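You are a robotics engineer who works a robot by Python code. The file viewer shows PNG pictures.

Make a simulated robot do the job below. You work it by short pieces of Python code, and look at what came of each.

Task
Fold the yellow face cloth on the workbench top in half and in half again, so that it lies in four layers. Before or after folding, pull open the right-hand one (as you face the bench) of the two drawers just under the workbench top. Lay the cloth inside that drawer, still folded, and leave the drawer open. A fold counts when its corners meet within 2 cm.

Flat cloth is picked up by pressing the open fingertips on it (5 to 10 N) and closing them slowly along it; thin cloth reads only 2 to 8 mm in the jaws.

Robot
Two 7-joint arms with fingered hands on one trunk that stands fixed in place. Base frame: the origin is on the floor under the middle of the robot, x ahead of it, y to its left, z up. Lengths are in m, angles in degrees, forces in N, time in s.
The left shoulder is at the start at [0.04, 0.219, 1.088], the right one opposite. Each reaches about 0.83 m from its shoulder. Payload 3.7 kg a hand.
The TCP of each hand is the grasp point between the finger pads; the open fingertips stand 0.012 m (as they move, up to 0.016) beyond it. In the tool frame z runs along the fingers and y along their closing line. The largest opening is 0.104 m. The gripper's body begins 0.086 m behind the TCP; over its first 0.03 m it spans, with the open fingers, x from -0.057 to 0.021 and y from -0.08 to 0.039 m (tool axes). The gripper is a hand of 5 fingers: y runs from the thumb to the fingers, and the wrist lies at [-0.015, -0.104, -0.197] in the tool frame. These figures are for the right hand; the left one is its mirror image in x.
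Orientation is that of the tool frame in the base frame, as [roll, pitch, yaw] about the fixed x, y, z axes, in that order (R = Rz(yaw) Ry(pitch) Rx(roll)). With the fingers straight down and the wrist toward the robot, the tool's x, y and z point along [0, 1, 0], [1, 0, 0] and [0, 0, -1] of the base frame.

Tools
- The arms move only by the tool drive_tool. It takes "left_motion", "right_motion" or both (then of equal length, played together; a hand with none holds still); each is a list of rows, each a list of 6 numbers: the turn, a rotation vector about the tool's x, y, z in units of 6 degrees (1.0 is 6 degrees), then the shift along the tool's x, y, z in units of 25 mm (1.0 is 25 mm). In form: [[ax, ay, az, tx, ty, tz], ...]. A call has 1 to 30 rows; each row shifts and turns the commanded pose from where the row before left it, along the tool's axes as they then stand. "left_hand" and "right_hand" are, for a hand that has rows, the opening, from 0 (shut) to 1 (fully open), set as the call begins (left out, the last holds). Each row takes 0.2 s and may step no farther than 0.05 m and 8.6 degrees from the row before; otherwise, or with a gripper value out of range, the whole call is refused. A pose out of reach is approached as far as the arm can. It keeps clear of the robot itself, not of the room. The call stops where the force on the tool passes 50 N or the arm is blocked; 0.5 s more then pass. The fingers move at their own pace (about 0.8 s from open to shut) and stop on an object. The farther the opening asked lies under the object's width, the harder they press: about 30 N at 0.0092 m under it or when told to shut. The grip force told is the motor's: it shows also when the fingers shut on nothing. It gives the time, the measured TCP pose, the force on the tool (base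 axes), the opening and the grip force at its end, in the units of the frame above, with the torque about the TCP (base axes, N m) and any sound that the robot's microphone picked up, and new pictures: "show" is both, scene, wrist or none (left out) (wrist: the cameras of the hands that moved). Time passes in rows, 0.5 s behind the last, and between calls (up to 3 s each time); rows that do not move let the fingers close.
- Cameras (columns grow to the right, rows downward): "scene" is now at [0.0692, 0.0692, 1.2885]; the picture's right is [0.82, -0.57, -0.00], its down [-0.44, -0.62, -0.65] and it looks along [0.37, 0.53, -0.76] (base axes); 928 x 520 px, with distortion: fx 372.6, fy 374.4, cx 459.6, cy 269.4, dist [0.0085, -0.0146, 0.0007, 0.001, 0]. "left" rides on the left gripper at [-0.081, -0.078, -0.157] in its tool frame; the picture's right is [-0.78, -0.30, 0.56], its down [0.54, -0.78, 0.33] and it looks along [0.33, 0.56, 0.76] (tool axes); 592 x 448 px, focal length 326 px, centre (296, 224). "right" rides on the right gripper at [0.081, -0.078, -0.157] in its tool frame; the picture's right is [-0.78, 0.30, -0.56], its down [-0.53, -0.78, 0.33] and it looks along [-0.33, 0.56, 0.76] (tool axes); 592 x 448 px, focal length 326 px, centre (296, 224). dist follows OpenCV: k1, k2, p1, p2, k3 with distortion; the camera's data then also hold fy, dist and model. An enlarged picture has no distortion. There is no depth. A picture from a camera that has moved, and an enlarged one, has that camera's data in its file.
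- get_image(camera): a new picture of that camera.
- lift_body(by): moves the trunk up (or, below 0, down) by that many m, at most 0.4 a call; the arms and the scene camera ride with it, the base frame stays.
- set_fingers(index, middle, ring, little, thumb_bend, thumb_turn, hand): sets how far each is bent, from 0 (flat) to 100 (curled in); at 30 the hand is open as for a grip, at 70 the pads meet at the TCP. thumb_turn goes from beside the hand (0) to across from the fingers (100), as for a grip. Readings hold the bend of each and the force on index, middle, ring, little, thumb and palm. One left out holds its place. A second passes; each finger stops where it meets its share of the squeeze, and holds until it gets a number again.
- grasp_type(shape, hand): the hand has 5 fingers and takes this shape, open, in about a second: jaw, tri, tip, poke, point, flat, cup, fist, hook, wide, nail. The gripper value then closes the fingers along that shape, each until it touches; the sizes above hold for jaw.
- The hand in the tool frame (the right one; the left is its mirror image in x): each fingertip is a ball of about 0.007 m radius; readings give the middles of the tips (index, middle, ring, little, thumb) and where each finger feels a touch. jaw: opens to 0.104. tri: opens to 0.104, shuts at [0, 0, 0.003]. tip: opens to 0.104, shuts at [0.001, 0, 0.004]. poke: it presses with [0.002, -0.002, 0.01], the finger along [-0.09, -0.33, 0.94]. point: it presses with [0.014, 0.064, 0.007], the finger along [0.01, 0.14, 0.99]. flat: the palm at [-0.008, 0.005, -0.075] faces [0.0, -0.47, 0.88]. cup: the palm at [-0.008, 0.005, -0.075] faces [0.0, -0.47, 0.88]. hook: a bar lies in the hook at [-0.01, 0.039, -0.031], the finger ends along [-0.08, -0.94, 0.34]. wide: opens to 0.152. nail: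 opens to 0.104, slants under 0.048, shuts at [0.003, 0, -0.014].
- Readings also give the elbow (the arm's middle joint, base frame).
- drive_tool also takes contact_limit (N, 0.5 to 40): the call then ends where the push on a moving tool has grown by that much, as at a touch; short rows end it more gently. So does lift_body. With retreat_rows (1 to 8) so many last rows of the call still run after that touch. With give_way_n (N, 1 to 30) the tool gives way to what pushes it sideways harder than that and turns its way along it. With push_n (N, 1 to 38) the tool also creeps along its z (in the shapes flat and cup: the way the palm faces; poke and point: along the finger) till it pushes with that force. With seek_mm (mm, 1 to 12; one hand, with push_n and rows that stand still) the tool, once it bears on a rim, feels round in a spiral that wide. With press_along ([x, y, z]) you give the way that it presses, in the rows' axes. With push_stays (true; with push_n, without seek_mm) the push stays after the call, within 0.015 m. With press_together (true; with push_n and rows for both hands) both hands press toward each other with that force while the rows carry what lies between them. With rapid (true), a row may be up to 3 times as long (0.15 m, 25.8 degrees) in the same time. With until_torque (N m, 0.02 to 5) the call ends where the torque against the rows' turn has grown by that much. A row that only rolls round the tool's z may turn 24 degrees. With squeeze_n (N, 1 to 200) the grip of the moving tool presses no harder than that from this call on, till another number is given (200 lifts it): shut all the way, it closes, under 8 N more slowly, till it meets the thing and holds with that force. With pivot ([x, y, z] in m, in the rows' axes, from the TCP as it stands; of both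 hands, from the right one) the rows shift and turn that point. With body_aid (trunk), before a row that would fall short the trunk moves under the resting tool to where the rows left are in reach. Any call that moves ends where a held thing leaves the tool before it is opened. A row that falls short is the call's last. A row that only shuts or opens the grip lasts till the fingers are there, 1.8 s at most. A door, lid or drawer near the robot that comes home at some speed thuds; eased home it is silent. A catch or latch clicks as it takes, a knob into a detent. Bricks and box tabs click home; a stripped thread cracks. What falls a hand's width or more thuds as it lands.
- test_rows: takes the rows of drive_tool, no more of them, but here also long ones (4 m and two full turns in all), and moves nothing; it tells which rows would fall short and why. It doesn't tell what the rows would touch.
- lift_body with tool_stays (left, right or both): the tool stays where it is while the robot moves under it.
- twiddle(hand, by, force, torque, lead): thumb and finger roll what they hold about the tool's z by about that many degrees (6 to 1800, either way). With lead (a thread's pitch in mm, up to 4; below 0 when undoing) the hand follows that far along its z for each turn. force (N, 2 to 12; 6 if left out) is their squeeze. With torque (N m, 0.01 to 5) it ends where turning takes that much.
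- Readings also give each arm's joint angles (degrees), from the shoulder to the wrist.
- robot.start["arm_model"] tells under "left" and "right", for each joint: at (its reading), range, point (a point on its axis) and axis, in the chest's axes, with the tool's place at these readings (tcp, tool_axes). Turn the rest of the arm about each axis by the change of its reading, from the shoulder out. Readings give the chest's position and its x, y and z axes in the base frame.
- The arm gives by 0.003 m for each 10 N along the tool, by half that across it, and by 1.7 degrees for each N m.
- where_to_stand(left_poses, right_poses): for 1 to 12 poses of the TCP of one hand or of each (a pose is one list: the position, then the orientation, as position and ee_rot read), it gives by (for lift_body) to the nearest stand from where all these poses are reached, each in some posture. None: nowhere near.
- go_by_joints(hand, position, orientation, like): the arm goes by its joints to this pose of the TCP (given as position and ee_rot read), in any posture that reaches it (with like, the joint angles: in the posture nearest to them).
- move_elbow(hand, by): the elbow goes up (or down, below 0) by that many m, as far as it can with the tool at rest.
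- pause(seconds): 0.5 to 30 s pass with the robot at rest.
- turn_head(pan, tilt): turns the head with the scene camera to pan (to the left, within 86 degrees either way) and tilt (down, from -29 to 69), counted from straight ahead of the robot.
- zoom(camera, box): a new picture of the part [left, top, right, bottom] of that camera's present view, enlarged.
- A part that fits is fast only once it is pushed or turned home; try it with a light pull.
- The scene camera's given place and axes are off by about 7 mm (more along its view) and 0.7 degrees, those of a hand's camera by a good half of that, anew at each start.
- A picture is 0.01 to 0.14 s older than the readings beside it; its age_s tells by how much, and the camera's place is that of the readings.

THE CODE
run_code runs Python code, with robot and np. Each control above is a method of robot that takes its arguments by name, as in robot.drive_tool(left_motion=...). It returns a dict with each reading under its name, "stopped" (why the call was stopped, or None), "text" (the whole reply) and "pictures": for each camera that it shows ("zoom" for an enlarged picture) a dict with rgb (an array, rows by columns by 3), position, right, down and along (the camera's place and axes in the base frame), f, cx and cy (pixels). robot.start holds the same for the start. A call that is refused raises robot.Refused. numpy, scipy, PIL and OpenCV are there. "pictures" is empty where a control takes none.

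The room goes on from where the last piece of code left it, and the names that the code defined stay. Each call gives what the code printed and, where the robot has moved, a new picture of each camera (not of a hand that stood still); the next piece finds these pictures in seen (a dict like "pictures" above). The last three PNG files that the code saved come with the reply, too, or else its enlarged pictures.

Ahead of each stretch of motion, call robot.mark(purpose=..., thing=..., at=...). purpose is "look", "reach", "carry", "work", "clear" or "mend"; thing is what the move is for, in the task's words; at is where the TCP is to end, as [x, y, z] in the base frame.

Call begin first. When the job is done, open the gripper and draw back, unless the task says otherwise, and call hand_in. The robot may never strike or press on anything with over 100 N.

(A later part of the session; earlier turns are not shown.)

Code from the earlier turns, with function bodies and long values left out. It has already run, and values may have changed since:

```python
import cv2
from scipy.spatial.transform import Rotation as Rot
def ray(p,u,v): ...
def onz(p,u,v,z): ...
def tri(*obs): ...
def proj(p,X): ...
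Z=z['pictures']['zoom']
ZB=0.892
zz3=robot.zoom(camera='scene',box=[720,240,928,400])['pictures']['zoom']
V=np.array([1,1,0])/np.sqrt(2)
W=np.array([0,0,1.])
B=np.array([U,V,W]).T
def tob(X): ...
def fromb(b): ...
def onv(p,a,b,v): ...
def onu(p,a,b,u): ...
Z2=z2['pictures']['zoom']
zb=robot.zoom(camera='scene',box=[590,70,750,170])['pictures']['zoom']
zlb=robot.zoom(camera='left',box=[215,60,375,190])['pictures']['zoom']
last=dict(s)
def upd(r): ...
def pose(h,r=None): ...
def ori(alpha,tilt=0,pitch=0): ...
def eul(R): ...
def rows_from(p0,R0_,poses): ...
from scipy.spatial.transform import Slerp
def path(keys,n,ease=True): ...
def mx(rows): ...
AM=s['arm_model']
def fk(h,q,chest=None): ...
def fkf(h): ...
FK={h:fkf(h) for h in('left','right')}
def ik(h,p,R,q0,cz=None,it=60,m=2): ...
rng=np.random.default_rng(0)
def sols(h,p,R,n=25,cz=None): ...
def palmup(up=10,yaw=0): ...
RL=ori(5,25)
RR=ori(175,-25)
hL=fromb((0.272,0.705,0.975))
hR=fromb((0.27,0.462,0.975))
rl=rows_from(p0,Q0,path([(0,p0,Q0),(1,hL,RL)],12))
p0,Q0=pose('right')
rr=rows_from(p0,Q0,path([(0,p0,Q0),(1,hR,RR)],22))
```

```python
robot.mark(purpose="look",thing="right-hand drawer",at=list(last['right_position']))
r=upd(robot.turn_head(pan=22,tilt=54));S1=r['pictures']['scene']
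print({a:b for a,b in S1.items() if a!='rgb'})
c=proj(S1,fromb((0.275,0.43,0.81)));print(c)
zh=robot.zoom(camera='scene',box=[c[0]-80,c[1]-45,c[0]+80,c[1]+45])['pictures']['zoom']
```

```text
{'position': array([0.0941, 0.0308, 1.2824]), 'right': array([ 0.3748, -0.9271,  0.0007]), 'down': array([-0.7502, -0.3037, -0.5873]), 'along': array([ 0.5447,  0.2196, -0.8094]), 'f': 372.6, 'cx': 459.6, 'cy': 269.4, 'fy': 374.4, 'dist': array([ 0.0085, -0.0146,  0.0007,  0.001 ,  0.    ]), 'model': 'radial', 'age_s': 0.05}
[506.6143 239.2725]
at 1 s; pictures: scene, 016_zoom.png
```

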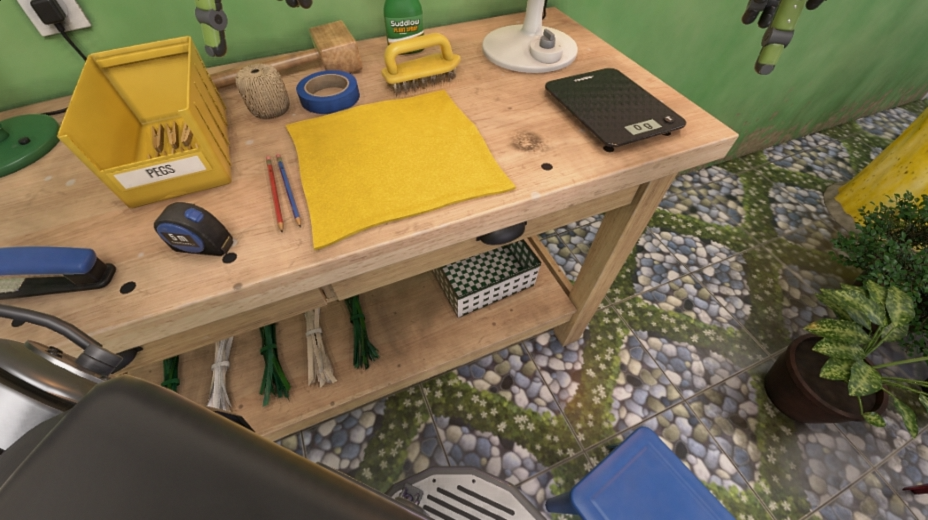

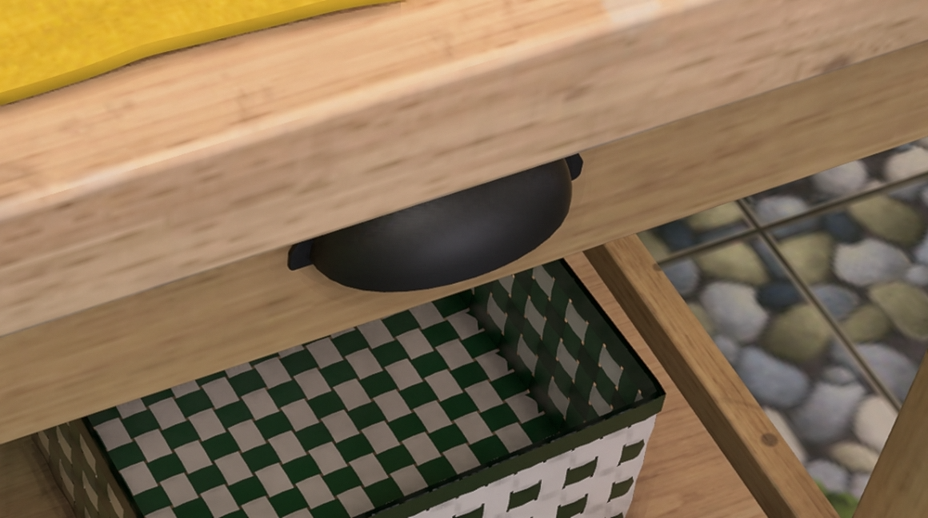

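```python
for n,a,b in (('tabL',(269,161),(290,270)),('tabR',(470,188),(577,180))):
    X,e=tri((Z2,*a),(zh,*b));print(n,tob(X),e)
print('BR',tob(tri((zz3,600,411),(S1,633,203))[0]),'hole',tob(tri((Z,732.5,318),(S1,546.5,166.5))[0]))
for vf in (0.44,0.45,0.46):
    a=onv(zh,290,270,vf);b=onv(zh,577,180,vf);print(vf,a,b,onv(zh,0,444,vf),onv(zh,800,180,vf))
    print('   rim',[tob(onz(zh,*q,a[2])) for q in [(312,264),(350,287),(400,292),(450,286),(500,270),(550,238),(571,200)]])
print('edge',tob(onz(zh,500,68,ZB)),onv(zh,500,180,0.425))
for cz in (1.0875,1.17):
  for up in (10,20):
    q=[50,20,-79,104,9,-46,-129]
    for v in (0.33,0.43,0.3,0.25,0.2,0.17):
        q,e,P=ik('right',fromb((0.28,v,0.82)),palmup(up),q,cz);print(cz,up,v,q.round(0),round(e,4),tob(P[3]).round(2),P[5].round(2))
q1,e,P=ik('right',fromb((0.28,0.34,0.80)),palmup(15),[60,25,-90,120,0,-46,-110]);print(q1,e)
q0=np.array(last['right_joint angles'])
for t in np.linspace(0,1,9):
    a,Q,P=fk('right',q0+(q1-q0)*t);print('  ',tob(a),'z',tob(Q[:,2]).round(2),'elb',tob(P[3]).round(2))
```

```text
tabL [0.2219 0.4356 0.8213] [0.0014, 0.0014]
tabR [0.3102 0.4319 0.8259] [0.0004, 0.0004]
BR [0.6143 0.4801 0.7183] hole [0.3273 0.4362 0.9365]
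0.44 [0.224  0.44   0.8176] [0.3163 0.44   0.8158] [0.1345 0.44   0.7822] [0.4023 0.44   0.7794]
   rim [array([0.2307, 0.4396, 0.8176]), array([0.2369, 0.4278, 0.8176]), array([0.249 , 0.4207, 0.8176]), array([0.2629, 0.4172, 0.8176]), array([0.2786, 0.4169, 0.8176]), array([0.2973, 0.4219, 0.8176]), array([0.3098, 0.4324, 0.8176])]
0.45 [0.2291 0.45   0.8044] [0.3241 0.45   0.8025] [0.137 0.45  0.768] [0.4124 0.45   0.7651]
   rim [array([0.236 , 0.4496, 0.8044]), array([0.2424, 0.4374, 0.8044]), array([0.2548, 0.4301, 0.8044]), array([0.2691, 0.4265, 0.8044]), array([0.2852, 0.4263, 0.8044]), array([0.3045, 0.4314, 0.8044]), array([0.3174, 0.4422, 0.8044])]
0.46 [0.2342 0.46   0.7912] [0.3318 0.46   0.7892] [0.1396 0.46   0.7538] [0.4226 0.46   0.7508]
   rim [array([0.2413, 0.4596, 0.7912]), array([0.2479, 0.4471, 0.7912]), array([0.2607, 0.4396, 0.7912]), array([0.2753, 0.4359, 0.7912]), array([0.2919, 0.4356, 0.7912]), array([0.3116, 0.4409, 0.7912]), array([0.3249, 0.452 , 0.7912])]
edge [0.2727 0.4242 0.892 ] [0.279  0.425  0.8466]
1.0875 10 0.33 [  39.   36.  -79.  123.   -1.  -47. -125.] 0.0 [ 0.43 -0.13  0.88] [ 0.27 -0.1   0.89]
1.0875 10 0.43 [  47.   21.  -80.  104.    6.  -44. -128.] 0.0 [ 0.41 -0.04  0.89] [ 0.34 -0.03  0.89]
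1.0875 10 0.3 [  37.   41.  -79.  128.   -4.  -46. -124.] 0.0 [ 0.43 -0.16  0.89] [ 0.25 -0.13  0.89]
1.0875 10 0.25 [  31.   50.  -79.  135.  -10.  -45. -122.] 0.0002 [ 0.43 -0.21  0.9 ] [ 0.21 -0.16  0.89]
1.0875 10 0.2 [  24.   59.  -78.  141.  -18.  -41. -119.] 0.0 [ 0.42 -0.26  0.92] [ 0.18 -0.2   0.89]
1.0875 10 0.17 [  19.   65.  -78.  142.  -27.  -36. -112.] 0.0047 [ 0.42 -0.29  0.94] [ 0.16 -0.22  0.88]
1.0875 20 0.33 [  30.   36.  -75.  119.  -19.  -35. -119.] 0.0001 [ 0.4  -0.15  0.86] [ 0.26 -0.11  0.85]
1.0875 20 0.43 [  40.   21.  -76.  101.  -12.  -33. -121.] 0.0 [ 0.39 -0.06  0.86] [ 0.34 -0.04  0.85]
1.0875 20 0.3 [  26.   41.  -74.  124.  -22.  -35. -118.] 0.0001 [ 0.4  -0.18  0.86] [ 0.24 -0.13  0.85]
1.0875 20 0.25 [  19.   49.  -71.  130.  -28.  -32. -115.] 0.0 [ 0.4  -0.23  0.88] [ 0.21 -0.17  0.85]
1.0875 20 0.2 [   8.   57.  -67.  135.  -38.  -29. -108.] 0.0001 [ 0.39 -0.28  0.9 ] [ 0.17 -0.2   0.85]
1.0875 20 0.17 [   0.   62.  -62.  137.  -47.  -26. -101.] 0.0001 [ 0.38 -0.31  0.92] [ 0.15 -0.22  0.85]
1.17 10 0.33 [  30.   34.  -79.  110.  -14.  -35. -122.] 0.0001 [ 0.4  -0.14  0.93] [ 0.27 -0.1   0.89]
1.17 10 0.43 [  40.   19.  -80.   92.   -6.  -33. -124.] 0.0 [ 0.38 -0.05  0.94] [ 0.34 -0.03  0.89]
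1.17 10 0.3 [  27.   38.  -78.  115.  -17.  -35. -121.] 0.0001 [ 0.4  -0.17  0.94] [ 0.25 -0.13  0.89]
1.17 10 0.25 [  20.   46.  -76.  121.  -23.  -33. -118.] 0.0002 [ 0.4  -0.22  0.95] [ 0.21 -0.16  0.89]
1.17 10 0.2 [  12.   53.  -73.  126.  -31.  -30. -113.] 0.0 [ 0.39 -0.27  0.97] [ 0.18 -0.2   0.89]
1.17 10 0.17 [   5.   58.  -70.  128.  -38.  -27. -109.] 0.0 [ 0.38 -0.29  0.99] [ 0.16 -0.22  0.89]
1.17 20 0.33 [  18.   31.  -68.  105.  -33.  -22. -114.] 0.0001 [ 0.36 -0.16  0.91] [ 0.26 -0.11  0.85]
1.17 20 0.43 [  30.   17.  -72.   87.  -27.  -21. -115.] 0.0001 [ 0.35 -0.07  0.9 ] [ 0.34 -0.04  0.85]
1.17 20 0.3 [  14.   35.  -66.  109.  -37.  -21. -113.] 0.0002 [ 0.35 -0.19  0.91] [ 0.24 -0.13  0.85]
1.17 20 0.25 [   4.   41.  -61.  114.  -43.  -18. -109.] 0.0001 [ 0.34 -0.25  0.92] [ 0.21 -0.17  0.85]
1.17 20 0.2 [  -9.   46.  -51.  119.  -53.  -13. -104.] 0.0002 [ 0.32 -0.3   0.94] [ 0.17 -0.2   0.85]
1.17 20 0.17 [ -20.   46.  -41.  120.  -61.   -7. -100.] 0.0001 [ 0.29 -0.33  0.95] [ 0.15 -0.22  0.85]
[  45.511    35.4249  -91.2697  116.7977  -18.7785  -41.1206 -105.6606] 2.6467487698886425e-05
   [0.4815 0.3402 1.1098] z [-0.  0. -1.] elb [0.46 0.01 1.15]
   [0.4134 0.3822 1.0455] z [-0.26  0.1  -0.96] elb [0.47 0.01 1.12]
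   [0.3345 0.4004 1.0037] z [-0.57  0.14 -0.81] elb [ 0.48 -0.    1.08]
   [0.2661 0.4027 0.9877] z [-0.83  0.18 -0.52] elb [ 0.48 -0.01  1.04]
   [0.2249 0.4002 0.9877] z [-0.96  0.24 -0.15] elb [ 0.47 -0.03  1.01]
   [0.217  0.3996 0.984 ] z [-0.9   0.38  0.22] elb [ 0.47 -0.04  0.98]
   [0.2354 0.3982 0.9557] z [-0.66  0.59  0.46] elb [ 0.46 -0.06  0.95]
   [0.2629 0.3837 0.8922] z [-0.33  0.82  0.48] elb [ 0.45 -0.09  0.92]
   [0.28 0.34 0.8 ] z [-0.    0.97  0.26] elb [ 0.44 -0.11  0.9 ]
at 1 s; pictures: none, as the robot has not moved
```

```python
RD=palmup(12);pre=fromb((0.285,0.30,0.80))
robot.mark(purpose="reach",thing="right-hand drawer",at=list(pre))
r=upd(robot.grasp_type(shape='hook',hand='right'));print(r['text'])
q1,e,P=ik('right',pre,RD,[50,40,-95,125,-15,-46,-105]);print(q1,e)
q0=np.array(last['right_joint angles'])
box=np.array([[x,y,z] for x in(-.059,.057) for y in (-.052,.074) for z in (-.129,-.003)])
for t in np.linspace(0,1,17):
    a,Q,P=fk('right',q0+(q1-q0)*t);pts=(a+box@Q.T)@B
    d=np.hypot(np.maximum(0,0.425-pts[:,1]),np.maximum(0,pts[:,2]-ZB))
    print('  ',tob(a),d.min().round(3))
```

```text
t: 3.0
left_position: [0.3965, 0.3509, 1.1226]
left_ee_rot: [-180.0, 0.1, 90.2]
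left_ft_force: [0.0, -0.1, -0.2]
left_torque: [0.0, -0.03, 0.01]
left_finger_gap: 0.1037
left_grasp_force: 0.1
left_shape: jaw
left_bend: [30.0, 30.0, 30.0, 30.0, 30.0, 97.0]
left_finger forces: [0.0, 0.0, 0.0, 0.0, 0.1, 0.1]
left_fingertips: [[-0.0068, 0.0577, 0.0027], [0.0111, 0.0591, 0.0042], [0.0278, 0.06, 0.0001], [0.0433, 0.0568, -0.0188], [-0.0001, -0.0583, 0.0023]]
left_joint angles: [4.5, 115.4, 25.9, 112.7, 106.7, -73.9, 33.1]
left_elbow: [0.0488, 0.504, 1.2344]
right_position: [0.5825, -0.0979, 1.1072]
right_ee_rot: [-179.9, 0.1, 89.9]
right_ft_force: [-0.1, -0.3, 0.8]
right_torque: [0.01, 0.02, 0.01]
right_finger_gap: 0.0402
right_grasp_force: 0.0
right_shape: hook
right_bend: [58.0, 50.0, 55.0, 62.0, 78.0, 17.0]
right_finger forces: [0.0, 0.0, 0.0, 0.0, 0.0, 0.0]
right_fingertips: [[0.0069, 0.033, -0.016], [-0.011, 0.0391, -0.0082], [-0.0283, 0.0343, -0.0147], [-0.0476, 0.0259, -0.0275], [0.0477, 0.0501, -0.0438]]
right_joint angles: [101.0, 21.8, -64.3, 78.0, -117.0, 98.9, -131.4]
right_elbow: [0.3335, -0.3222, 1.1559]
trunk travel left (down, up): [-0.325, 0.146]
chest position: [0.0016, 0.0007, 1.0875]
chest axes: [[1.0, 0.0, -0.0014], [0.0, 1.0, -0.0013], [0.0014, 0.0013, 1.0]]
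head pan, tilt: [22.0, 53.9]
[  47.9843   41.9281  -95.7736  123.9877  -17.9106  -43.4947 -104.4355] 2.4345396649771745e-05
   [0.4815 0.3402 1.1098] 0.221
   [0.4512 0.3627 1.0757] 0.182
   [0.4155 0.3788 1.0454] 0.137
   [0.3767 0.3885 1.0205] 0.1
   [0.3376 0.3928 1.0021] 0.07
   [0.3008 0.3928 0.9902] 0.047
   [0.269  0.3901 0.9843] 0.031
   [0.2439 0.3864 0.9827] 0.02
   [0.2271 0.3826 0.9833] 0.013
   [0.2188 0.3796 0.9832] 0.008
   [0.2188 0.3774 0.9795] 0.008
   [0.2257 0.3752 0.9697] 0.015
   [0.2376 0.3714 0.9518] 0.023
   [0.2519 0.3642 0.9249] 0.0
   [0.2662 0.3513 0.8893] 0.026
   [0.2779 0.3304 0.8468] 0.063
   [0.285 0.3   0.8  ] 0.113
at 3 s; pictures: scene, right
```

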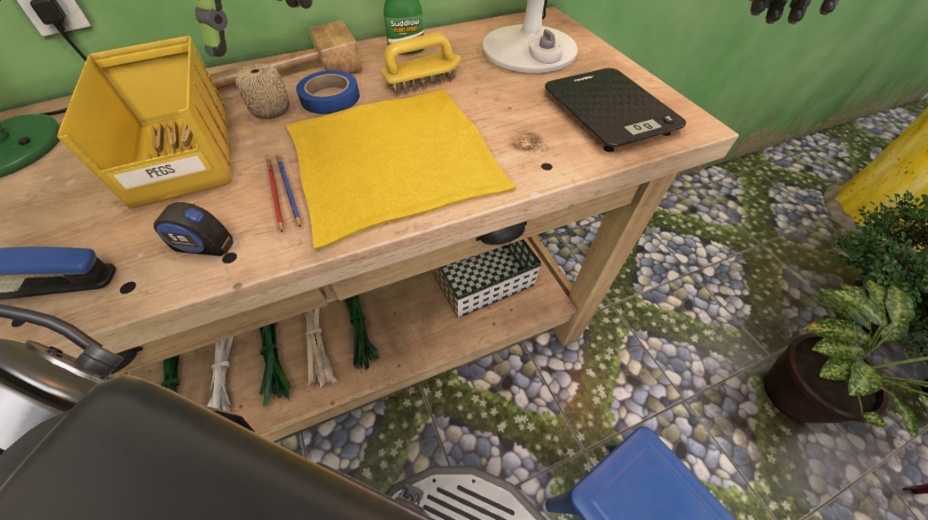

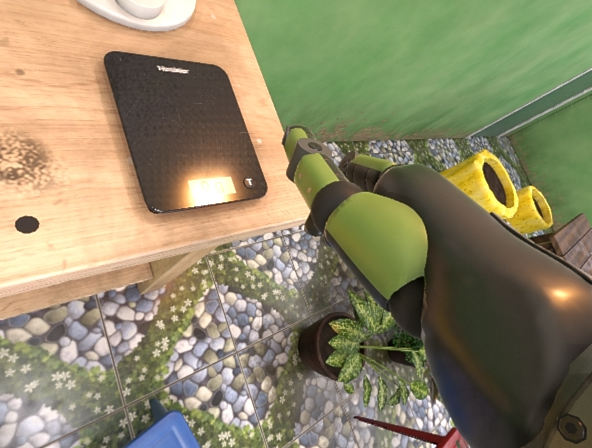

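```python
cam=np.array([[0.081+a,-0.078+b,-0.157+c] for a in(-.025,.025) for b in(-.025,.025) for c in(-.025,.025)])
for b in ((0.29,0.25,0.84),(0.30,0.24,0.87),(0.30,0.26,0.88)):
    pre=fromb(b)
    q1,e,P=ik('right',pre,RD,[50,50,-95,135,-20,-46,-105]);print(b,q1.round(0),e)
    ds=[];xs=[]
    for t in np.linspace(0,1,25):
        a,Q,P=fk('right',q0+(q1-q0)*t);pts=(a+np.r_[box,cam]@Q.T)@B
        ds.append(np.hypot(np.maximum(0,0.425-pts[:,1]),np.maximum(0,pts[:,2]-ZB)).min());xs.append((pts@B.T)[:,0].min())
    print(np.round(ds,3),min(xs))
```

```text
(0.29, 0.25, 0.84) [  50.   52.  -97.  137.  -17.  -46. -106.] 1.597146015563996e-05
[0.221 0.2   0.169 0.141 0.116 0.094 0.075 0.06  0.047 0.038 0.033 0.032
 0.034 0.038 0.042 0.047 0.052 0.057 0.065 0.057 0.054 0.073 0.097 0.127
 0.163] 0.24323988846082073
(0.3, 0.24, 0.87) [  55.   56.  -96.  141.  -11.  -46. -107.] 0.00010026219533349651
[0.221 0.202 0.173 0.147 0.124 0.104 0.087 0.073 0.063 0.057 0.054 0.054
 0.057 0.061 0.066 0.07  0.073 0.076 0.08  0.085 0.077 0.084 0.108 0.137
 0.173] 0.2432054964642369
(0.3, 0.26, 0.88) [  58.   53.  -96.  140.   -6.  -47. -108.] 0.00010767803312351879
[0.221 0.203 0.175 0.151 0.13  0.112 0.097 0.085 0.077 0.071 0.069 0.07
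 0.072 0.075 0.078 0.08  0.08  0.079 0.076 0.075 0.078 0.071 0.089 0.118
 0.153] 0.2573364907140883
at 3 s; pictures: none, as the robot has not moved
```

```python
pre=fromb((0.295,0.265,0.865))
q1,e,P=ik('right',pre,RD,[52,50,-95,135,-15,-46,-105])
robot.mark(purpose="reach",thing="right-hand drawer",at=list(pre))
r=upd(robot.go_by_joints(hand='right',position=[float(x) for x in pre],orientation=[float(x) for x in eul(RD)],like=[float(x) for x in q1]))
def st(h,r=None):
    r=r or last
    p,R=pose(h,r)
    print(h,'t',r['t'],'stop',r.get('stopped'),'P',tob(p),'z',tob(R[:,2]).round(2),'y',tob(R[:,1]).round(2),'F',tob(r[h+'_ft_force']).round(1),'gap',r[h+'_finger_gap'],'gf',r[h+'_grasp_force'],'ff',r[h+'_finger forces'],'q',np.round(r[h+'_joint angles']),'chest',r['chest position'][2])
def tips(h,r=None):
    r=r or last
    p,R=pose(h,r);return (p+np.array(r[h+'_fingertips'])@R.T)@B
st('right');print(tips('right'))
```

```text
right t 7.0 stop None P [0.2954 0.2667 0.8644] z [0.   0.98 0.21] y [ 0.    0.21 -0.98] F [ 0.4 -0.4 -0.5] gap 0.0401 gf 0.1 ff [0.0, 0.0, 0.0, 0.0, 0.0, 0.0] q [  55.   51.  -95.  138.   -9.  -47. -108.] chest 1.0867
[[0.3037 0.2577 0.8282]
 [0.2839 0.2645 0.8262]
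 [0.2666 0.2576 0.8311]
 [0.2496 0.2431 0.8381]
 [0.3443 0.2353 0.8084]]
at 7 s; pictures: scene, right
```

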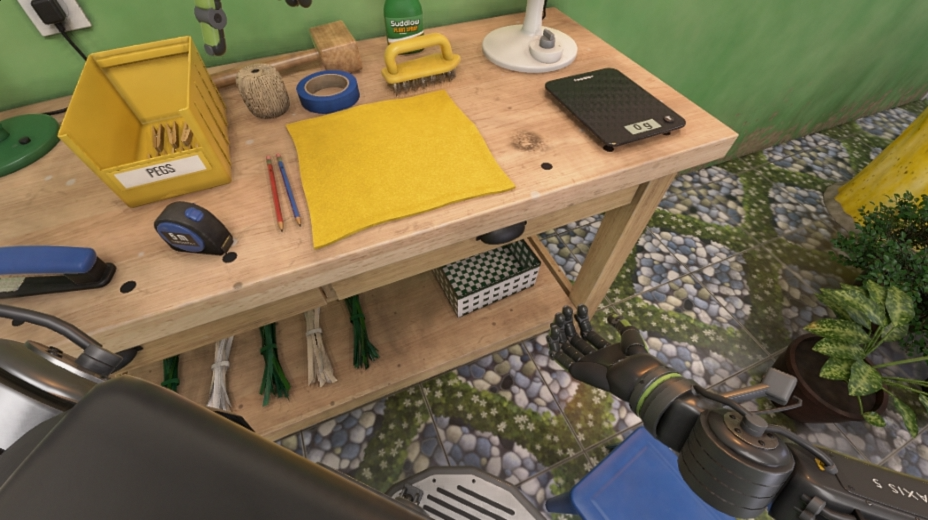

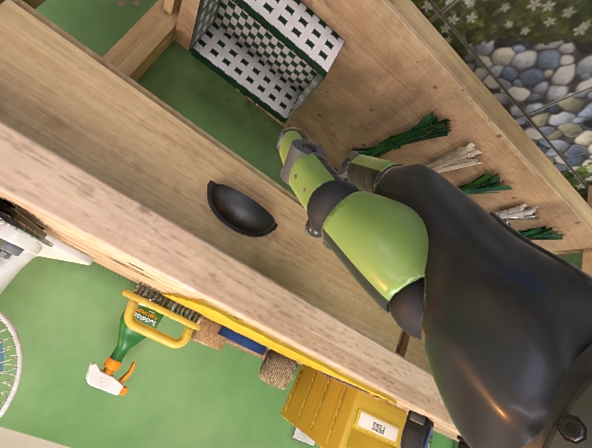

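```python
R1=seen['right']
zc=robot.zoom(camera='right',box=[190,165,300,250])['pictures']['zoom']
c=proj(seen['scene'],tips('right')[1]@B.T)
zf=robot.zoom(camera='scene',box=[c[0]-70,c[1]-40,c[0]+90,c[1]+70])['pictures']['zoom']
print([proj(zf,B@t).round(0) for t in tips('right')])
print(tob(R1['position']))
```

```text
[array([489., 181.]), array([417., 189.]), array([383., 220.]), array([364., 272.]), array([627., 227.])]
[0.3751 0.0954 0.9074]
at 7 s; pictures: 022_zoom.png, 023_zoom.png
```

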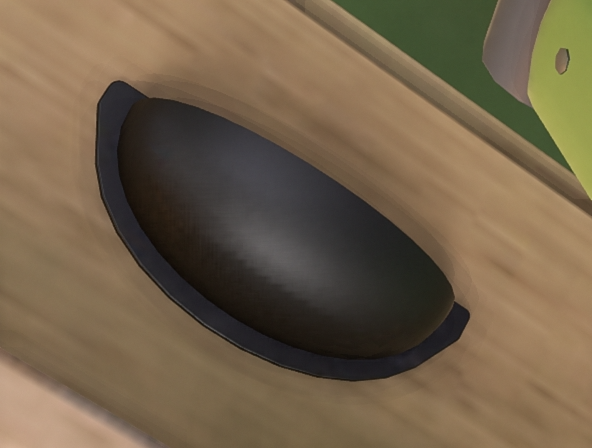

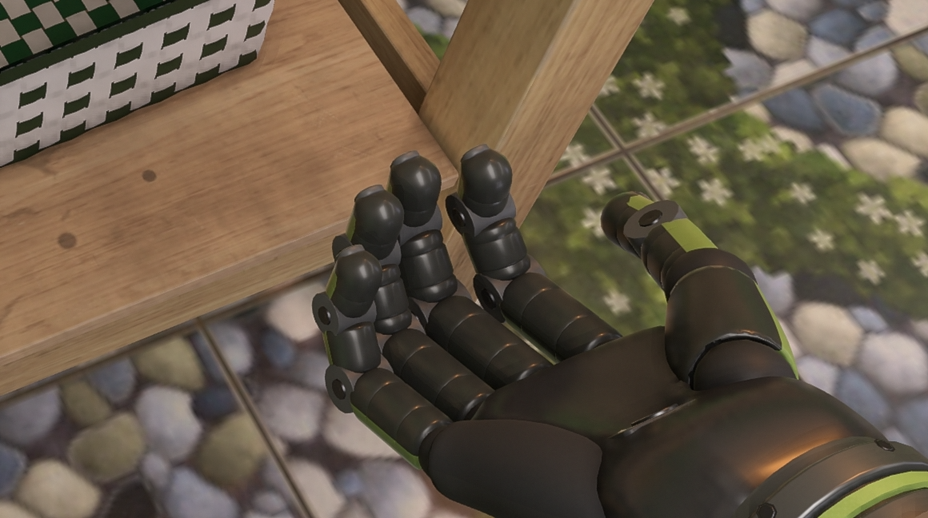

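```python
tl=tri((zh,290,270),(zc,469,314),(Z2,269,161));tr=tri((zh,577,180),(zc,117,81),(Z2,470,188))
print(tob(tl[0]),tl[1],tob(tr[0]),tr[1])
a=(tob(tl[0])+tob(tr[0]))/2;print(a)
print('rim scene',[tob(onz(zh,*q,a[2])) for q in [(312,264),(350,287),(400,292),(450,286),(500,270),(550,238),(571,200)]])
print('rim hand',[tob(onz(zc,*q,a[2])) for q in [(150,98),(200,108),(260,134),(330,175),(400,227),(440,268),(454,298)]])
print('cup top',onv(zc,230,340,a[1]),onv(zc,240,322,a[1]))
print('drawer bottom',onv(zc,450,120,a[1]),onv(zh,0,444,a[1]),'top underside',onv(zc,60,392,0.425),onv(R1,100,220,0.425),onv(R1,200,295,0.425))
```

```text
[0.2502 0.4851 0.7521] [0.0039, 0.003, 0.0038] [0.3539 0.484  0.7534] [0.003, 0.0031, 0.0041]
[0.302  0.4846 0.7528]
rim scene [array([0.2566, 0.4886, 0.7528]), array([0.2638, 0.4752, 0.7528]), array([0.2776, 0.4671, 0.7528]), array([0.2934, 0.4631, 0.7528]), array([0.3112, 0.4628, 0.7528]), array([0.3325, 0.4685, 0.7528]), array([0.3468, 0.4804, 0.7528])]
rim hand [array([0.3441, 0.4763, 0.7528]), array([0.3346, 0.4644, 0.7528]), array([0.321 , 0.4573, 0.7528]), array([0.3032, 0.4541, 0.7528]), array([0.2824, 0.4561, 0.7528]), array([0.2671, 0.463 , 0.7528]), array([0.2571, 0.4738, 0.7528])]
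cup top [0.2981 0.4846 0.7893] [0.2982 0.4846 0.7842]
drawer bottom [0.2771 0.4846 0.7077] [0.1458 0.4846 0.7188] top underside [0.3331 0.425  0.8339] [0.4158 0.425  0.8645] [0.3053 0.425  0.8809]
at 7 s; pictures: none, as the robot has not moved
```

```python
def drive(keysL=None,keysR=None,n=10,ease=True,test=False,**kw):
    a={}
    for h,keys in (('left',keysL),('right',keysR)):
        if keys is None: continue
        p0,Q0=pose(h)
        rows=rows_from(p0,Q0,path([(0,p0,Q0)]+[(t,fromb(b),R) for t,b,R in keys],n,ease))
        a[h+'_motion']=rows
        m=mx(rows)
        if m[0]>8.5 or m[1]>0.049: print('too fast',h,m)
    if test:
        print(robot.test_rows(**a)['text']);return
    r=upd(robot.drive_tool(**a,**kw))
    for h in ('left','right'):
        if h+'_motion' in a: st(h)
    ex=[l for l in r['text'].split('\n') if not l.startswith(('left_','right_','t:','trunk travel','chest','head'))]
    if ex: print(ex)
    return r
def tcp_for(h,R,i,b):
    f=np.array(last[h+'_fingertips'])[i]
    if f.ndim>1:f=f.mean(0)
    return np.array(b)-tob(R@f)
RD=palmup(14,10)
tg=tcp_for('right',RD,[0,1],(0.305,0.44,0.728));print(tg)
drive(keysR=[(1,tg,RD)],n=9,test=True)
robot.mark(purpose="reach",thing="right-hand drawer",at=list(fromb(tg)))
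r=drive(keysR=[(1,tg,RD)],n=9,right_hand=0.85)
print(last['right_fingertips'],last['right_bend']);print(tips('right'))
```

```text
[0.3059 0.4446 0.7654]
every row is in reach
right fingertips at the last pose, as now bent (base frame): [[0.531, 0.087, 0.73], [0.519, 0.103, 0.727], [0.501, 0.107, 0.732], [0.477, 0.104, 0.738], [0.552, 0.045, 0.709]]
right t 9.9 stop None P [0.3046 0.4429 0.7652] z [-0.17  0.96  0.24] y [-0.04  0.23 -0.97] F [-0.  -0.8  0.4] gap 0.0338 gf 0.1 ff [0.0, 0.0, 0.1, 0.0, 0.0, 0.0] q [  56.   24.  -94.   89.   -9.  -16. -107.] chest 1.0854
["right joints allow a turn about the tool's z of: [100.0, -140.0]"]
[[0.0081, 0.0248, -0.02], [-0.0115, 0.0283, -0.0139], [-0.028, 0.0219, -0.0198], [-0.0459, 0.0147, -0.0338], [0.0484, 0.0489, -0.042]] [71.0, 64.0, 70.0, 73.0, 75.0, 13.0]
[[0.315  0.431  0.7364]
 [0.2946 0.4343 0.7344]
 [0.2795 0.4243 0.7391]
 [0.2645 0.4061 0.7428]
 [0.3575 0.4225 0.7079]]
at 10 s; pictures: scene, right
```

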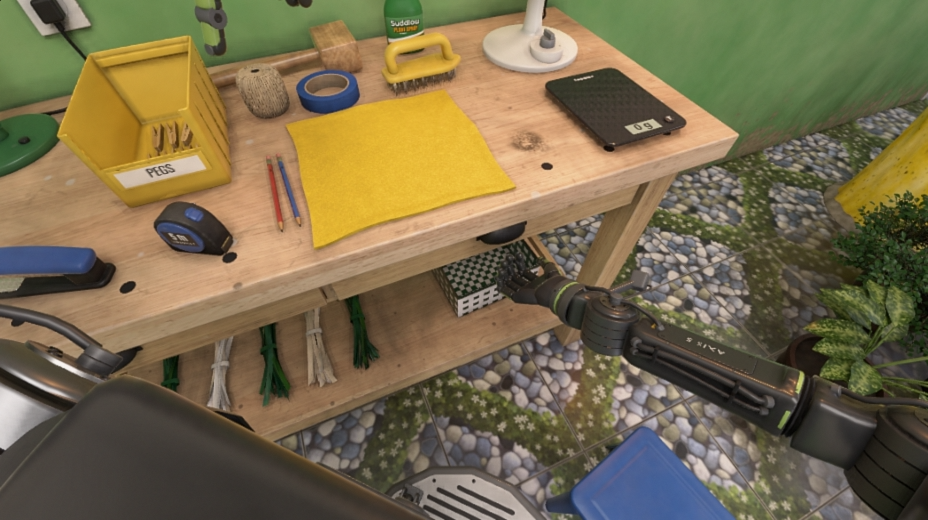

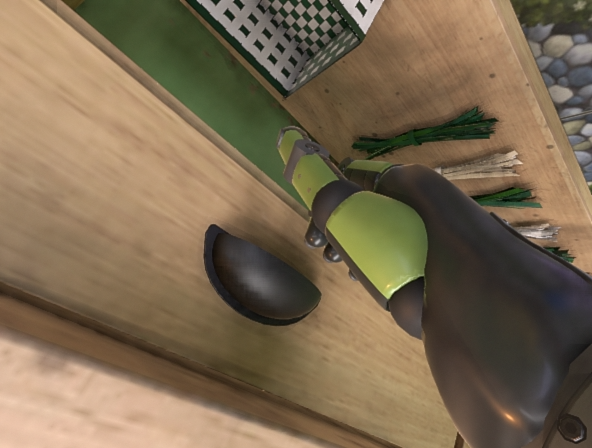

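```python
zc2=robot.zoom(camera='right',box=[190,205,370,340])['pictures']['zoom']
c=proj(seen['scene'],tips('right')[1]@B.T)
zf=robot.zoom(camera='scene',box=[c[0]-60,c[1]-50,c[0]+100,c[1]+50])['pictures']['zoom']
print([proj(zc2,B@t).round(0) for t in tips('right')],tob(zc2['position']))
```

```text
[array([415.,  88.]), array([480., 140.]), array([560., 205.]), array([682., 272.]), array([ 345., -213.])] [0.4134 0.2899 0.8039]
at 10 s; pictures: 027_zoom.png, 028_zoom.png
```

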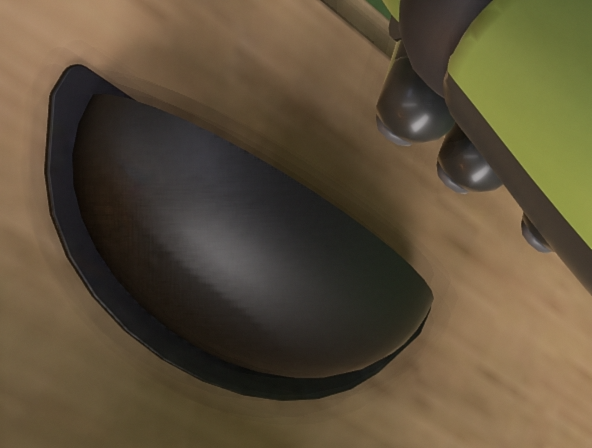

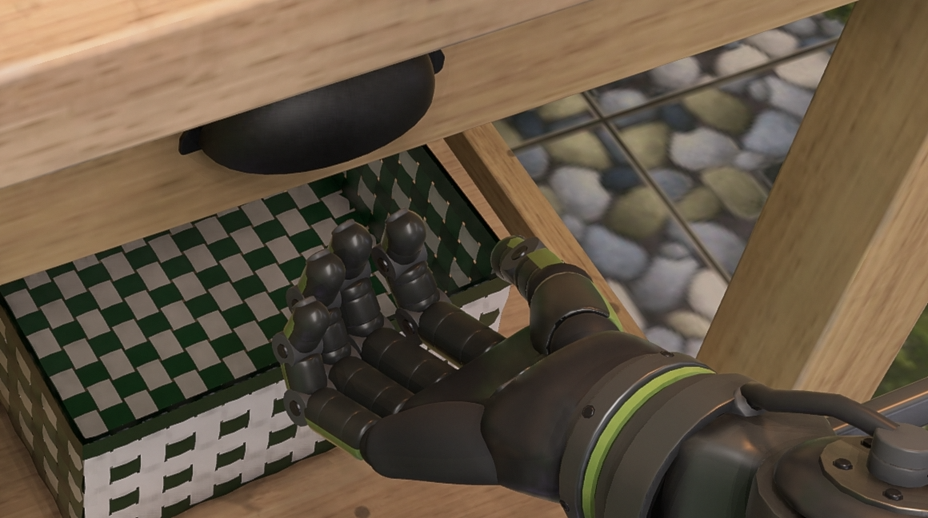

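```python
for o in (((zc,117,81),(zc2,75,65)),((zh,577,180),(zc2,75,65)),((zh,577,180),(zc2,75,65),(zc,117,81))):
    X,e=tri(*o);print(tob(X),e)
for zr_ in (0.745,0.75,0.755):
    print(zr_,'scene',[tob(onz(zh,*q,zr_))[:2] for q in [(312,264),(400,292),(450,286),(500,270),(571,200)]])
    print('   hand2',[tob(onz(zc2,*q,zr_))[:2] for q in [(97,94),(135,100),(245,150),(330,205),(400,257),(433,297)]])
```

```text
[0.3525 0.479  0.7535] [0.0008, 0.0008]
[0.3516 0.4861 0.7532] [0.0011, 0.0011]
[0.3518 0.4863 0.7519] [0.0019, 0.0012, 0.0019]
0.745 scene [array([0.2597, 0.4945]), array([0.281 , 0.4726]), array([0.297 , 0.4686]), array([0.3151, 0.4683]), array([0.3513, 0.4862])]
   hand2 [array([0.3303, 0.5246]), array([0.3273, 0.5098]), array([0.3063, 0.492 ]), array([0.2821, 0.4889]), array([0.2563, 0.4906]), array([0.2312, 0.5031])]
0.75 scene [array([0.2577, 0.4907]), array([0.2788, 0.4691]), array([0.2947, 0.465 ]), array([0.3126, 0.4647]), array([0.3484, 0.4825])]
   hand2 [array([0.3374, 0.5046]), array([0.3346, 0.4911]), array([0.3154, 0.4749]), array([0.2932, 0.472 ]), array([0.2697, 0.4735]), array([0.2467, 0.485 ])]
0.755 scene [array([0.2557, 0.4869]), array([0.2766, 0.4655]), array([0.2923, 0.4615]), array([0.3101, 0.4612]), array([0.3456, 0.4788])]
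   hand2 [array([0.3444, 0.4847]), array([0.3419, 0.4725]), array([0.3245, 0.4577]), array([0.3044, 0.4551]), array([0.283 , 0.4565]), array([0.2621, 0.4669])]
at 10 s; pictures: none, as the robot has not moved
```

```python
RD=palmup(8,16)
tg=tcp_for('right',RD,[0,1],(0.301,0.482,0.735));print(tg)
robot.mark(purpose="reach",thing="right-hand drawer",at=list(fromb(tg)))
r=upd(robot.set_fingers(ring=5,little=5,hand='right'));print(last['right_fingertips'],last['right_bend'])
tg=tcp_for('right',RD,[0,1],(0.301,0.482,0.735))
r=drive(keysR=[(1,tg,RD)],n=10,ease=False,contact_limit=3)
print(tips('right'))
```

```text
[0.299  0.4951 0.7637]
[[0.0081, 0.0248, -0.02], [-0.0115, 0.0283, -0.0139], [-0.0292, 0.0521, -0.0115], [-0.0483, 0.0345, -0.0258], [0.0484, 0.0489, -0.042]] [71.0, 64.0, 36.0, 52.0, 75.0, 13.0]
right t 13.8 stop stopped in row 10 (right hand): the force on the tool changed by as much as was asked; the commanded pose now lies on the row's line, as far along as the tool got P [0.2995 0.4879 0.7637] z [-0.27  0.95  0.15] y [-0.05  0.14 -0.99] F [ 1.1 -1.5  0.1] gap 0.0375 gf 0.5 ff [0.0, 0.9, 0.0, 0.1, 0.0, 0.0] q [  69.   15. -108.   77.    3.   -8. -105.] chest 1.0854
["right joints allow a turn about the tool's z of: [80.0, -130.0]", "stopped in row 10 (right hand): the force on the tool changed by as much as was asked; the commanded pose now lies on the row's line, as far along as the tool got"]
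[[0.3115 0.4746 0.7361]
 [0.2914 0.4755 0.7353]
 [0.2696 0.474  0.6697]
 [0.2532 0.4516 0.6866]
 [0.3551 0.468  0.7088]]
at 14 s; pictures: scene, right
```

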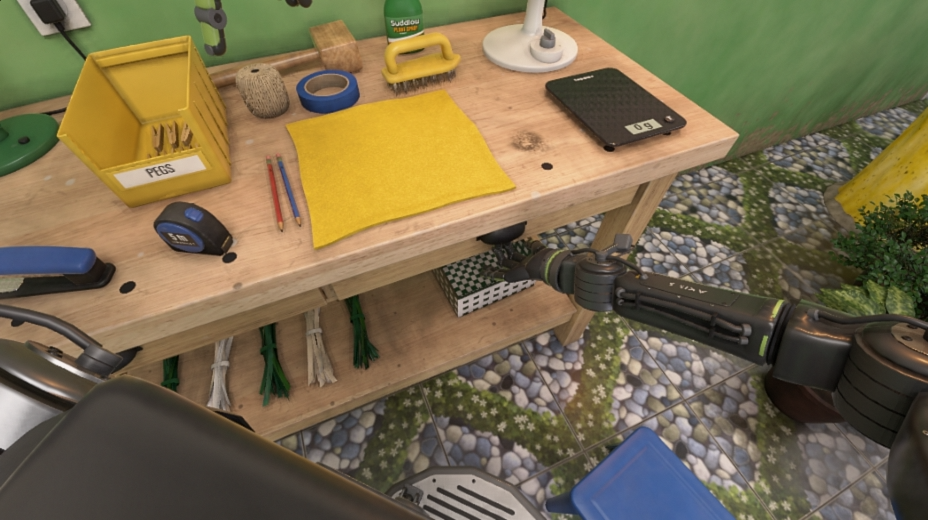

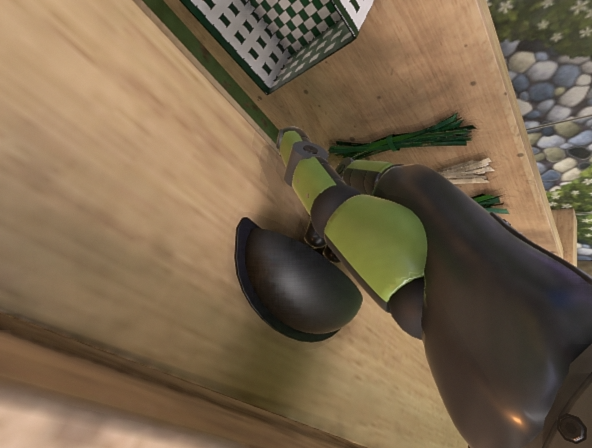

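```python
p,R=pose('right');tg=tob(p)+[0,-0.0005,0.029]
robot.mark(purpose="reach",thing="right-hand drawer",at=list(fromb(tg)))
r=drive(keysR=[(1,tg,R)],n=6,ease=False,contact_limit=5)
print(tips('right'))
p,R=pose('right')
drive(keysR=[(1,tob(p)+[0,-0.27,0],R)],n=20,test=True)
```

```text
right t 15.9 stop stopped in row 6 (right hand): the force on the tool changed by as much as was asked; the commanded pose now lies on the row's line, as far along as the tool got P [0.3011 0.4878 0.7902] z [-0.26  0.95  0.15] y [-0.05  0.15 -0.99] F [ 0.4  0.4 -2.6] gap 0.0369 gf 1.1 ff [2.3, 0.5, 0.0, 0.1, 0.0, 0.0] q [  74.   16. -110.   82.    5.  -10. -103.] chest 1.0864
["right joints allow a turn about the tool's z of: [90.0, -140.0]", "stopped in row 6 (right hand): the force on the tool changed by as much as was asked; the commanded pose now lies on the row's line, as far along as the tool got"]
[[0.3126 0.475  0.7605]
 [0.2933 0.4755 0.7604]
 [0.271  0.4743 0.6962]
 [0.2546 0.4519 0.713 ]
 [0.3565 0.4678 0.7352]]
every row is in reach
right fingertips at the last pose, as now bent (base frame): [[0.365, -0.077, 0.761], [0.352, -0.062, 0.761], [0.336, -0.048, 0.697], [0.308, -0.052, 0.714], [0.392, -0.113, 0.736]]
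at 16 s; pictures: scene, right
```

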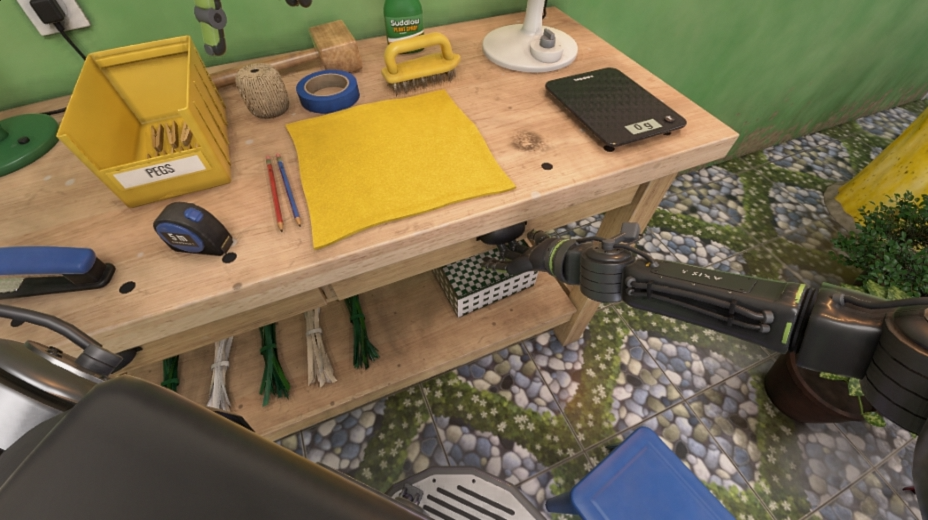

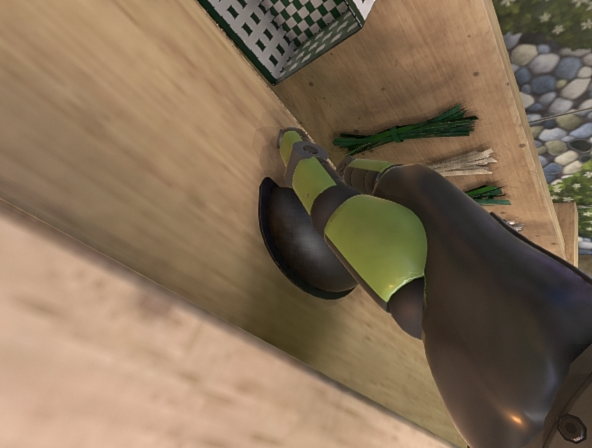

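```python
p,R=pose('right');RD=R;D0=tob(p);tg=D0+[0,-0.05,0]
robot.mark(purpose="work",thing="right-hand drawer",at=list(fromb(tg)))
r=drive(keysR=[(1,tg,R)],n=8,ease=False,contact_limit=28)
print(tips('right'))
```

```text
right t 18.4 stop None P [0.2997 0.4377 0.7922] z [-0.27  0.95  0.16] y [-0.05  0.15 -0.99] F [-0.2  4.6  2. ] gap 0.0376 gf 1.8 ff [2.5, 1.4, 0.0, 0.0, 0.1, 0.0] q [  72.   24. -108.   93.    1.  -14. -104.] chest 1.0864
["right joints allow a turn about the tool's z of: [130.0, -180.0]"]
[[0.3116 0.4256 0.7638]
 [0.2924 0.4258 0.7619]
 [0.2697 0.4245 0.6981]
 [0.2533 0.4021 0.7148]
 [0.3552 0.4181 0.7372]]
at 18 s; pictures: scene, right
```

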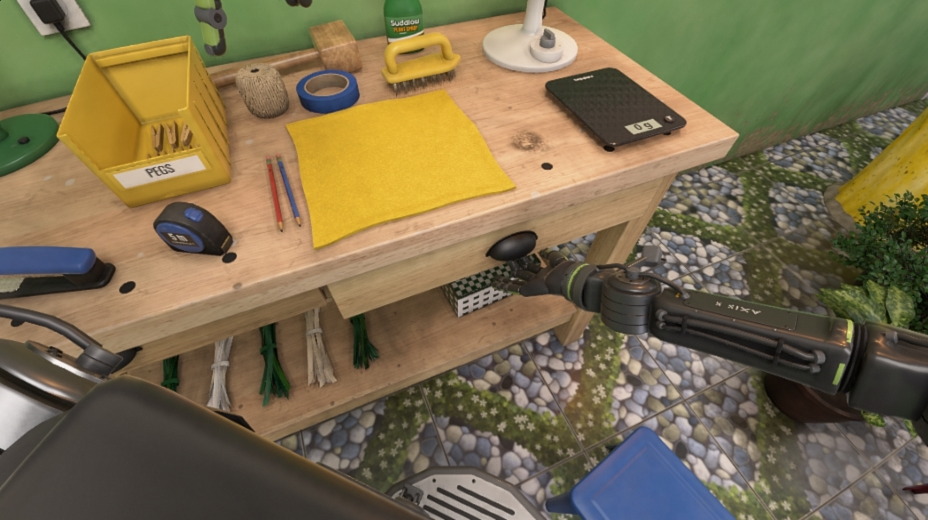

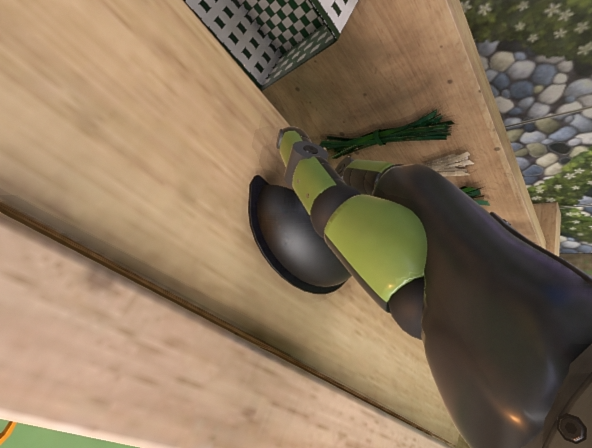

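```python
tg=D0+[0,-0.21,0.002]
robot.mark(purpose="work",thing="right-hand drawer",at=list(fromb(tg)))
r=drive(keysR=[(1,tg,RD)],n=12)
print(tips('right'))
```

```text
right t 21.2 stop None P [0.301  0.2781 0.7926] z [-0.27  0.95  0.16] y [-0.05  0.15 -0.99] F [-0.7  3.7 -0.4] gap 0.0376 gf 2.5 ff [2.4, 1.3, 0.0, 0.0, 0.0, 0.0] q [  63.   51. -107.  121.  -12.  -18. -106.] chest 1.0859
["right joints allow a turn about the tool's z of: [360.0, -190.0]"]
[[0.3129 0.2661 0.7641]
 [0.2937 0.2663 0.7623]
 [0.2708 0.2652 0.6986]
 [0.2545 0.2426 0.7152]
 [0.3564 0.2587 0.7374]]
at 21 s; pictures: scene, right
```

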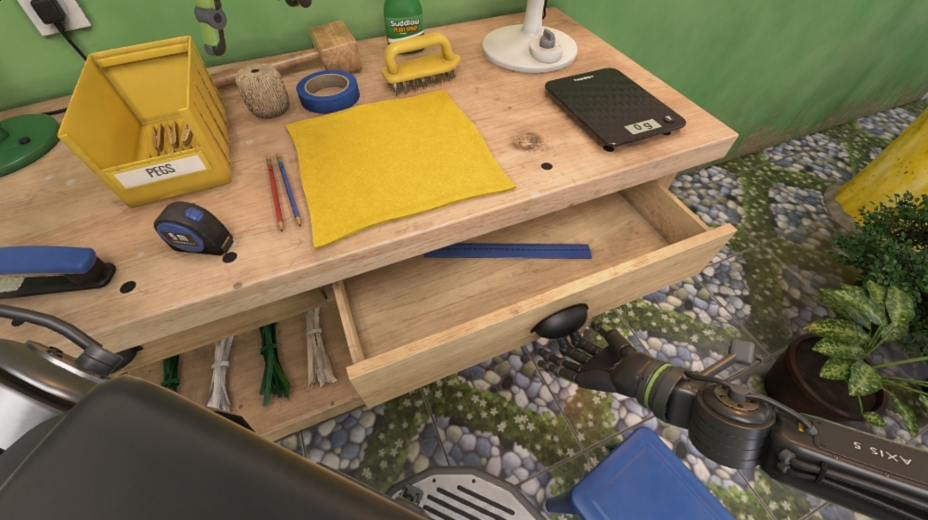

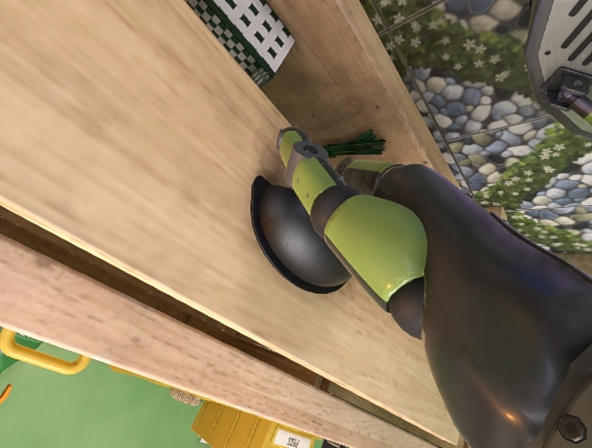

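```python
tg=D0+[0,-0.305,0.002]
drive(keysR=[(1,tg,RD)],n=12,test=True)
robot.mark(purpose="work",thing="right-hand drawer",at=list(fromb(tg)))
r=drive(keysR=[(1,tg,RD)],n=12,ease=False,contact_limit=8)
print(tips('right'))
```

```text
every row is in reach
right fingertips at the last pose, as now bent (base frame): [[0.341, -0.102, 0.763], [0.327, -0.089, 0.762], [0.31, -0.074, 0.698], [0.283, -0.078, 0.715], [0.366, -0.14, 0.737]]
right t 25.4 stop None P [0.3005 0.1824 0.7929] z [-0.26  0.95  0.15] y [-0.04  0.14 -0.99] F [ 0.8  4.5 -0.8] gap 0.0372 gf 1.7 ff [3.5, 1.2, 0.0, 0.1, 0.0, 0.1] q [  52.   69. -103.  131.  -24.  -13. -106.] chest 1.0859
["right joints allow a turn about the tool's z of: [360.0, -190.0]"]
[[0.3124 0.1701 0.7646]
 [0.2933 0.1704 0.7626]
 [0.2707 0.1687 0.6989]
 [0.2542 0.1464 0.7157]
 [0.3561 0.1623 0.7381]]
at 25 s; pictures: scene, right
```

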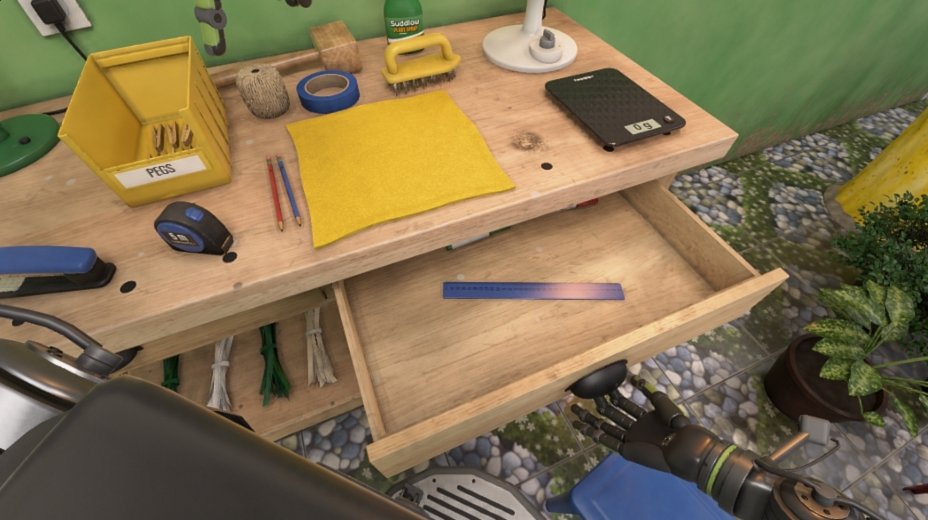

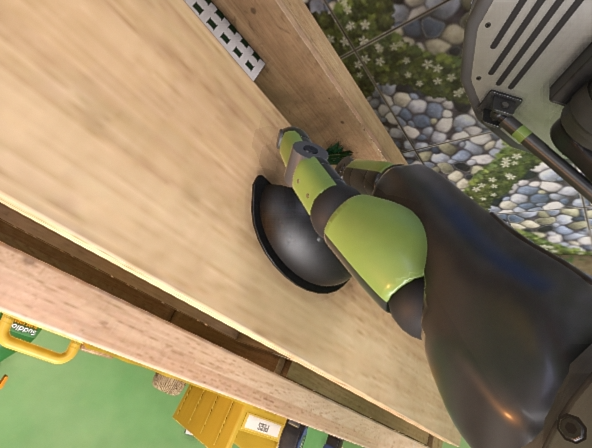

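```python
p,R=pose('right');b0=tob(p)
Rm=palmup(0,16)@Rot.from_euler('z',-35,degrees=True).as_matrix()
print(tob(Rm[:,1]))
if tob(Rm[:,1])[0]>0: Rm=palmup(0,16)@Rot.from_euler('z',35,degrees=True).as_matrix()
kR=[(0.25,b0+[0,0.001,-0.03],R),(0.48,b0+[0.012,-0.04,-0.026],R),(1,(0.35,0.15,0.93),Rm)]
drive(keysR=kR,n=14,ease=False,test=True)
ps=path([(0,p,R)]+[(t,fromb(b),Q) for t,b,Q in kR],14,False)
ps2=path([(0,ps[-1][0],ps[-1][1]),(0.5,fromb((0.32,0.31,1.02)),Slerp([0,1],Rot.from_matrix([Rm,RR]))(0.5).as_matrix()),(1,hR,RR)],16)
rr=rows_from(p,R,ps+ps2);print(mx(rr));print(robot.test_rows(right_motion=rr)['text'])
ft=np.array(last['right_fingertips'])
for a,Q in ps+ps2: 
    t=(a+ft@Q.T)@B;print(tob(a).round(3),'maxv',t[:,1].max().round(3),'minz',t[:,2].min().round(3))
```

```text
[ 0.5514  0.1581 -0.8192]
every row is in reach
right fingertips at the last pose, as now bent (base frame): [[0.337, -0.156, 0.903], [0.326, -0.144, 0.912], [0.275, -0.122, 0.872], [0.263, -0.13, 0.901], [0.344, -0.186, 0.861]]
(np.float64(7.2), np.float64(0.037))
every row is in reach
right fingertips at the last pose, as now bent (base frame): [[0.491, 0.144, 0.986], [0.504, 0.157, 0.989], [0.476, 0.218, 1.002], [0.499, 0.212, 1.024], [0.44, 0.132, 0.99]]
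[0.301 0.183 0.78 ] maxv 0.171 minz 0.686
[0.301 0.183 0.77 ] maxv 0.171 minz 0.676
[0.301 0.183 0.764] maxv 0.171 minz 0.67
[0.301 0.181 0.763] maxv 0.169 minz 0.669
[0.305 0.166 0.764] maxv 0.154 minz 0.67
[0.309 0.149 0.765] maxv 0.137 minz 0.671
[0.314 0.141 0.768] maxv 0.129 minz 0.675
[0.317 0.138 0.775] maxv 0.125 minz 0.685
[0.321 0.136 0.789] maxv 0.121 minz 0.703
[0.325 0.135 0.808] maxv 0.119 minz 0.727
[0.33  0.136 0.833] maxv 0.119 minz 0.757
[0.336 0.138 0.862] maxv 0.12 minz 0.791
[0.342 0.143 0.894] maxv 0.124 minz 0.827
[0.35 0.15 0.93] maxv 0.13 minz 0.862
[0.348 0.162 0.941] maxv 0.142 minz 0.875
[0.346 0.177 0.955] maxv 0.157 minz 0.89
[0.344 0.196 0.97 ] maxv 0.176 minz 0.907
[0.34  0.216 0.985] maxv 0.196 minz 0.926
[0.336 0.238 0.999] maxv 0.22 minz 0.944
[0.332 0.262 1.01 ] maxv 0.244 minz 0.961
[0.326 0.286 1.017] maxv 0.27 minz 0.974
[0.32 0.31 1.02] maxv 0.296 minz 0.984
[0.313 0.334 1.019] maxv 0.323 minz 0.991
[0.307 0.358 1.017] maxv 0.356 minz 0.997
[0.3   0.38  1.013] maxv 0.387 minz 1.001
[0.293 0.401 1.007] maxv 0.417 minz 1.003
[0.286 0.42  1.   ] maxv 0.444 minz 1.002
[0.28  0.437 0.991] maxv 0.468 minz 1.0
[0.274 0.451 0.983] maxv 0.488 minz 0.995
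[0.27  0.462 0.975] maxv 0.503 minz 0.989
at 25 s; pictures: scene
```

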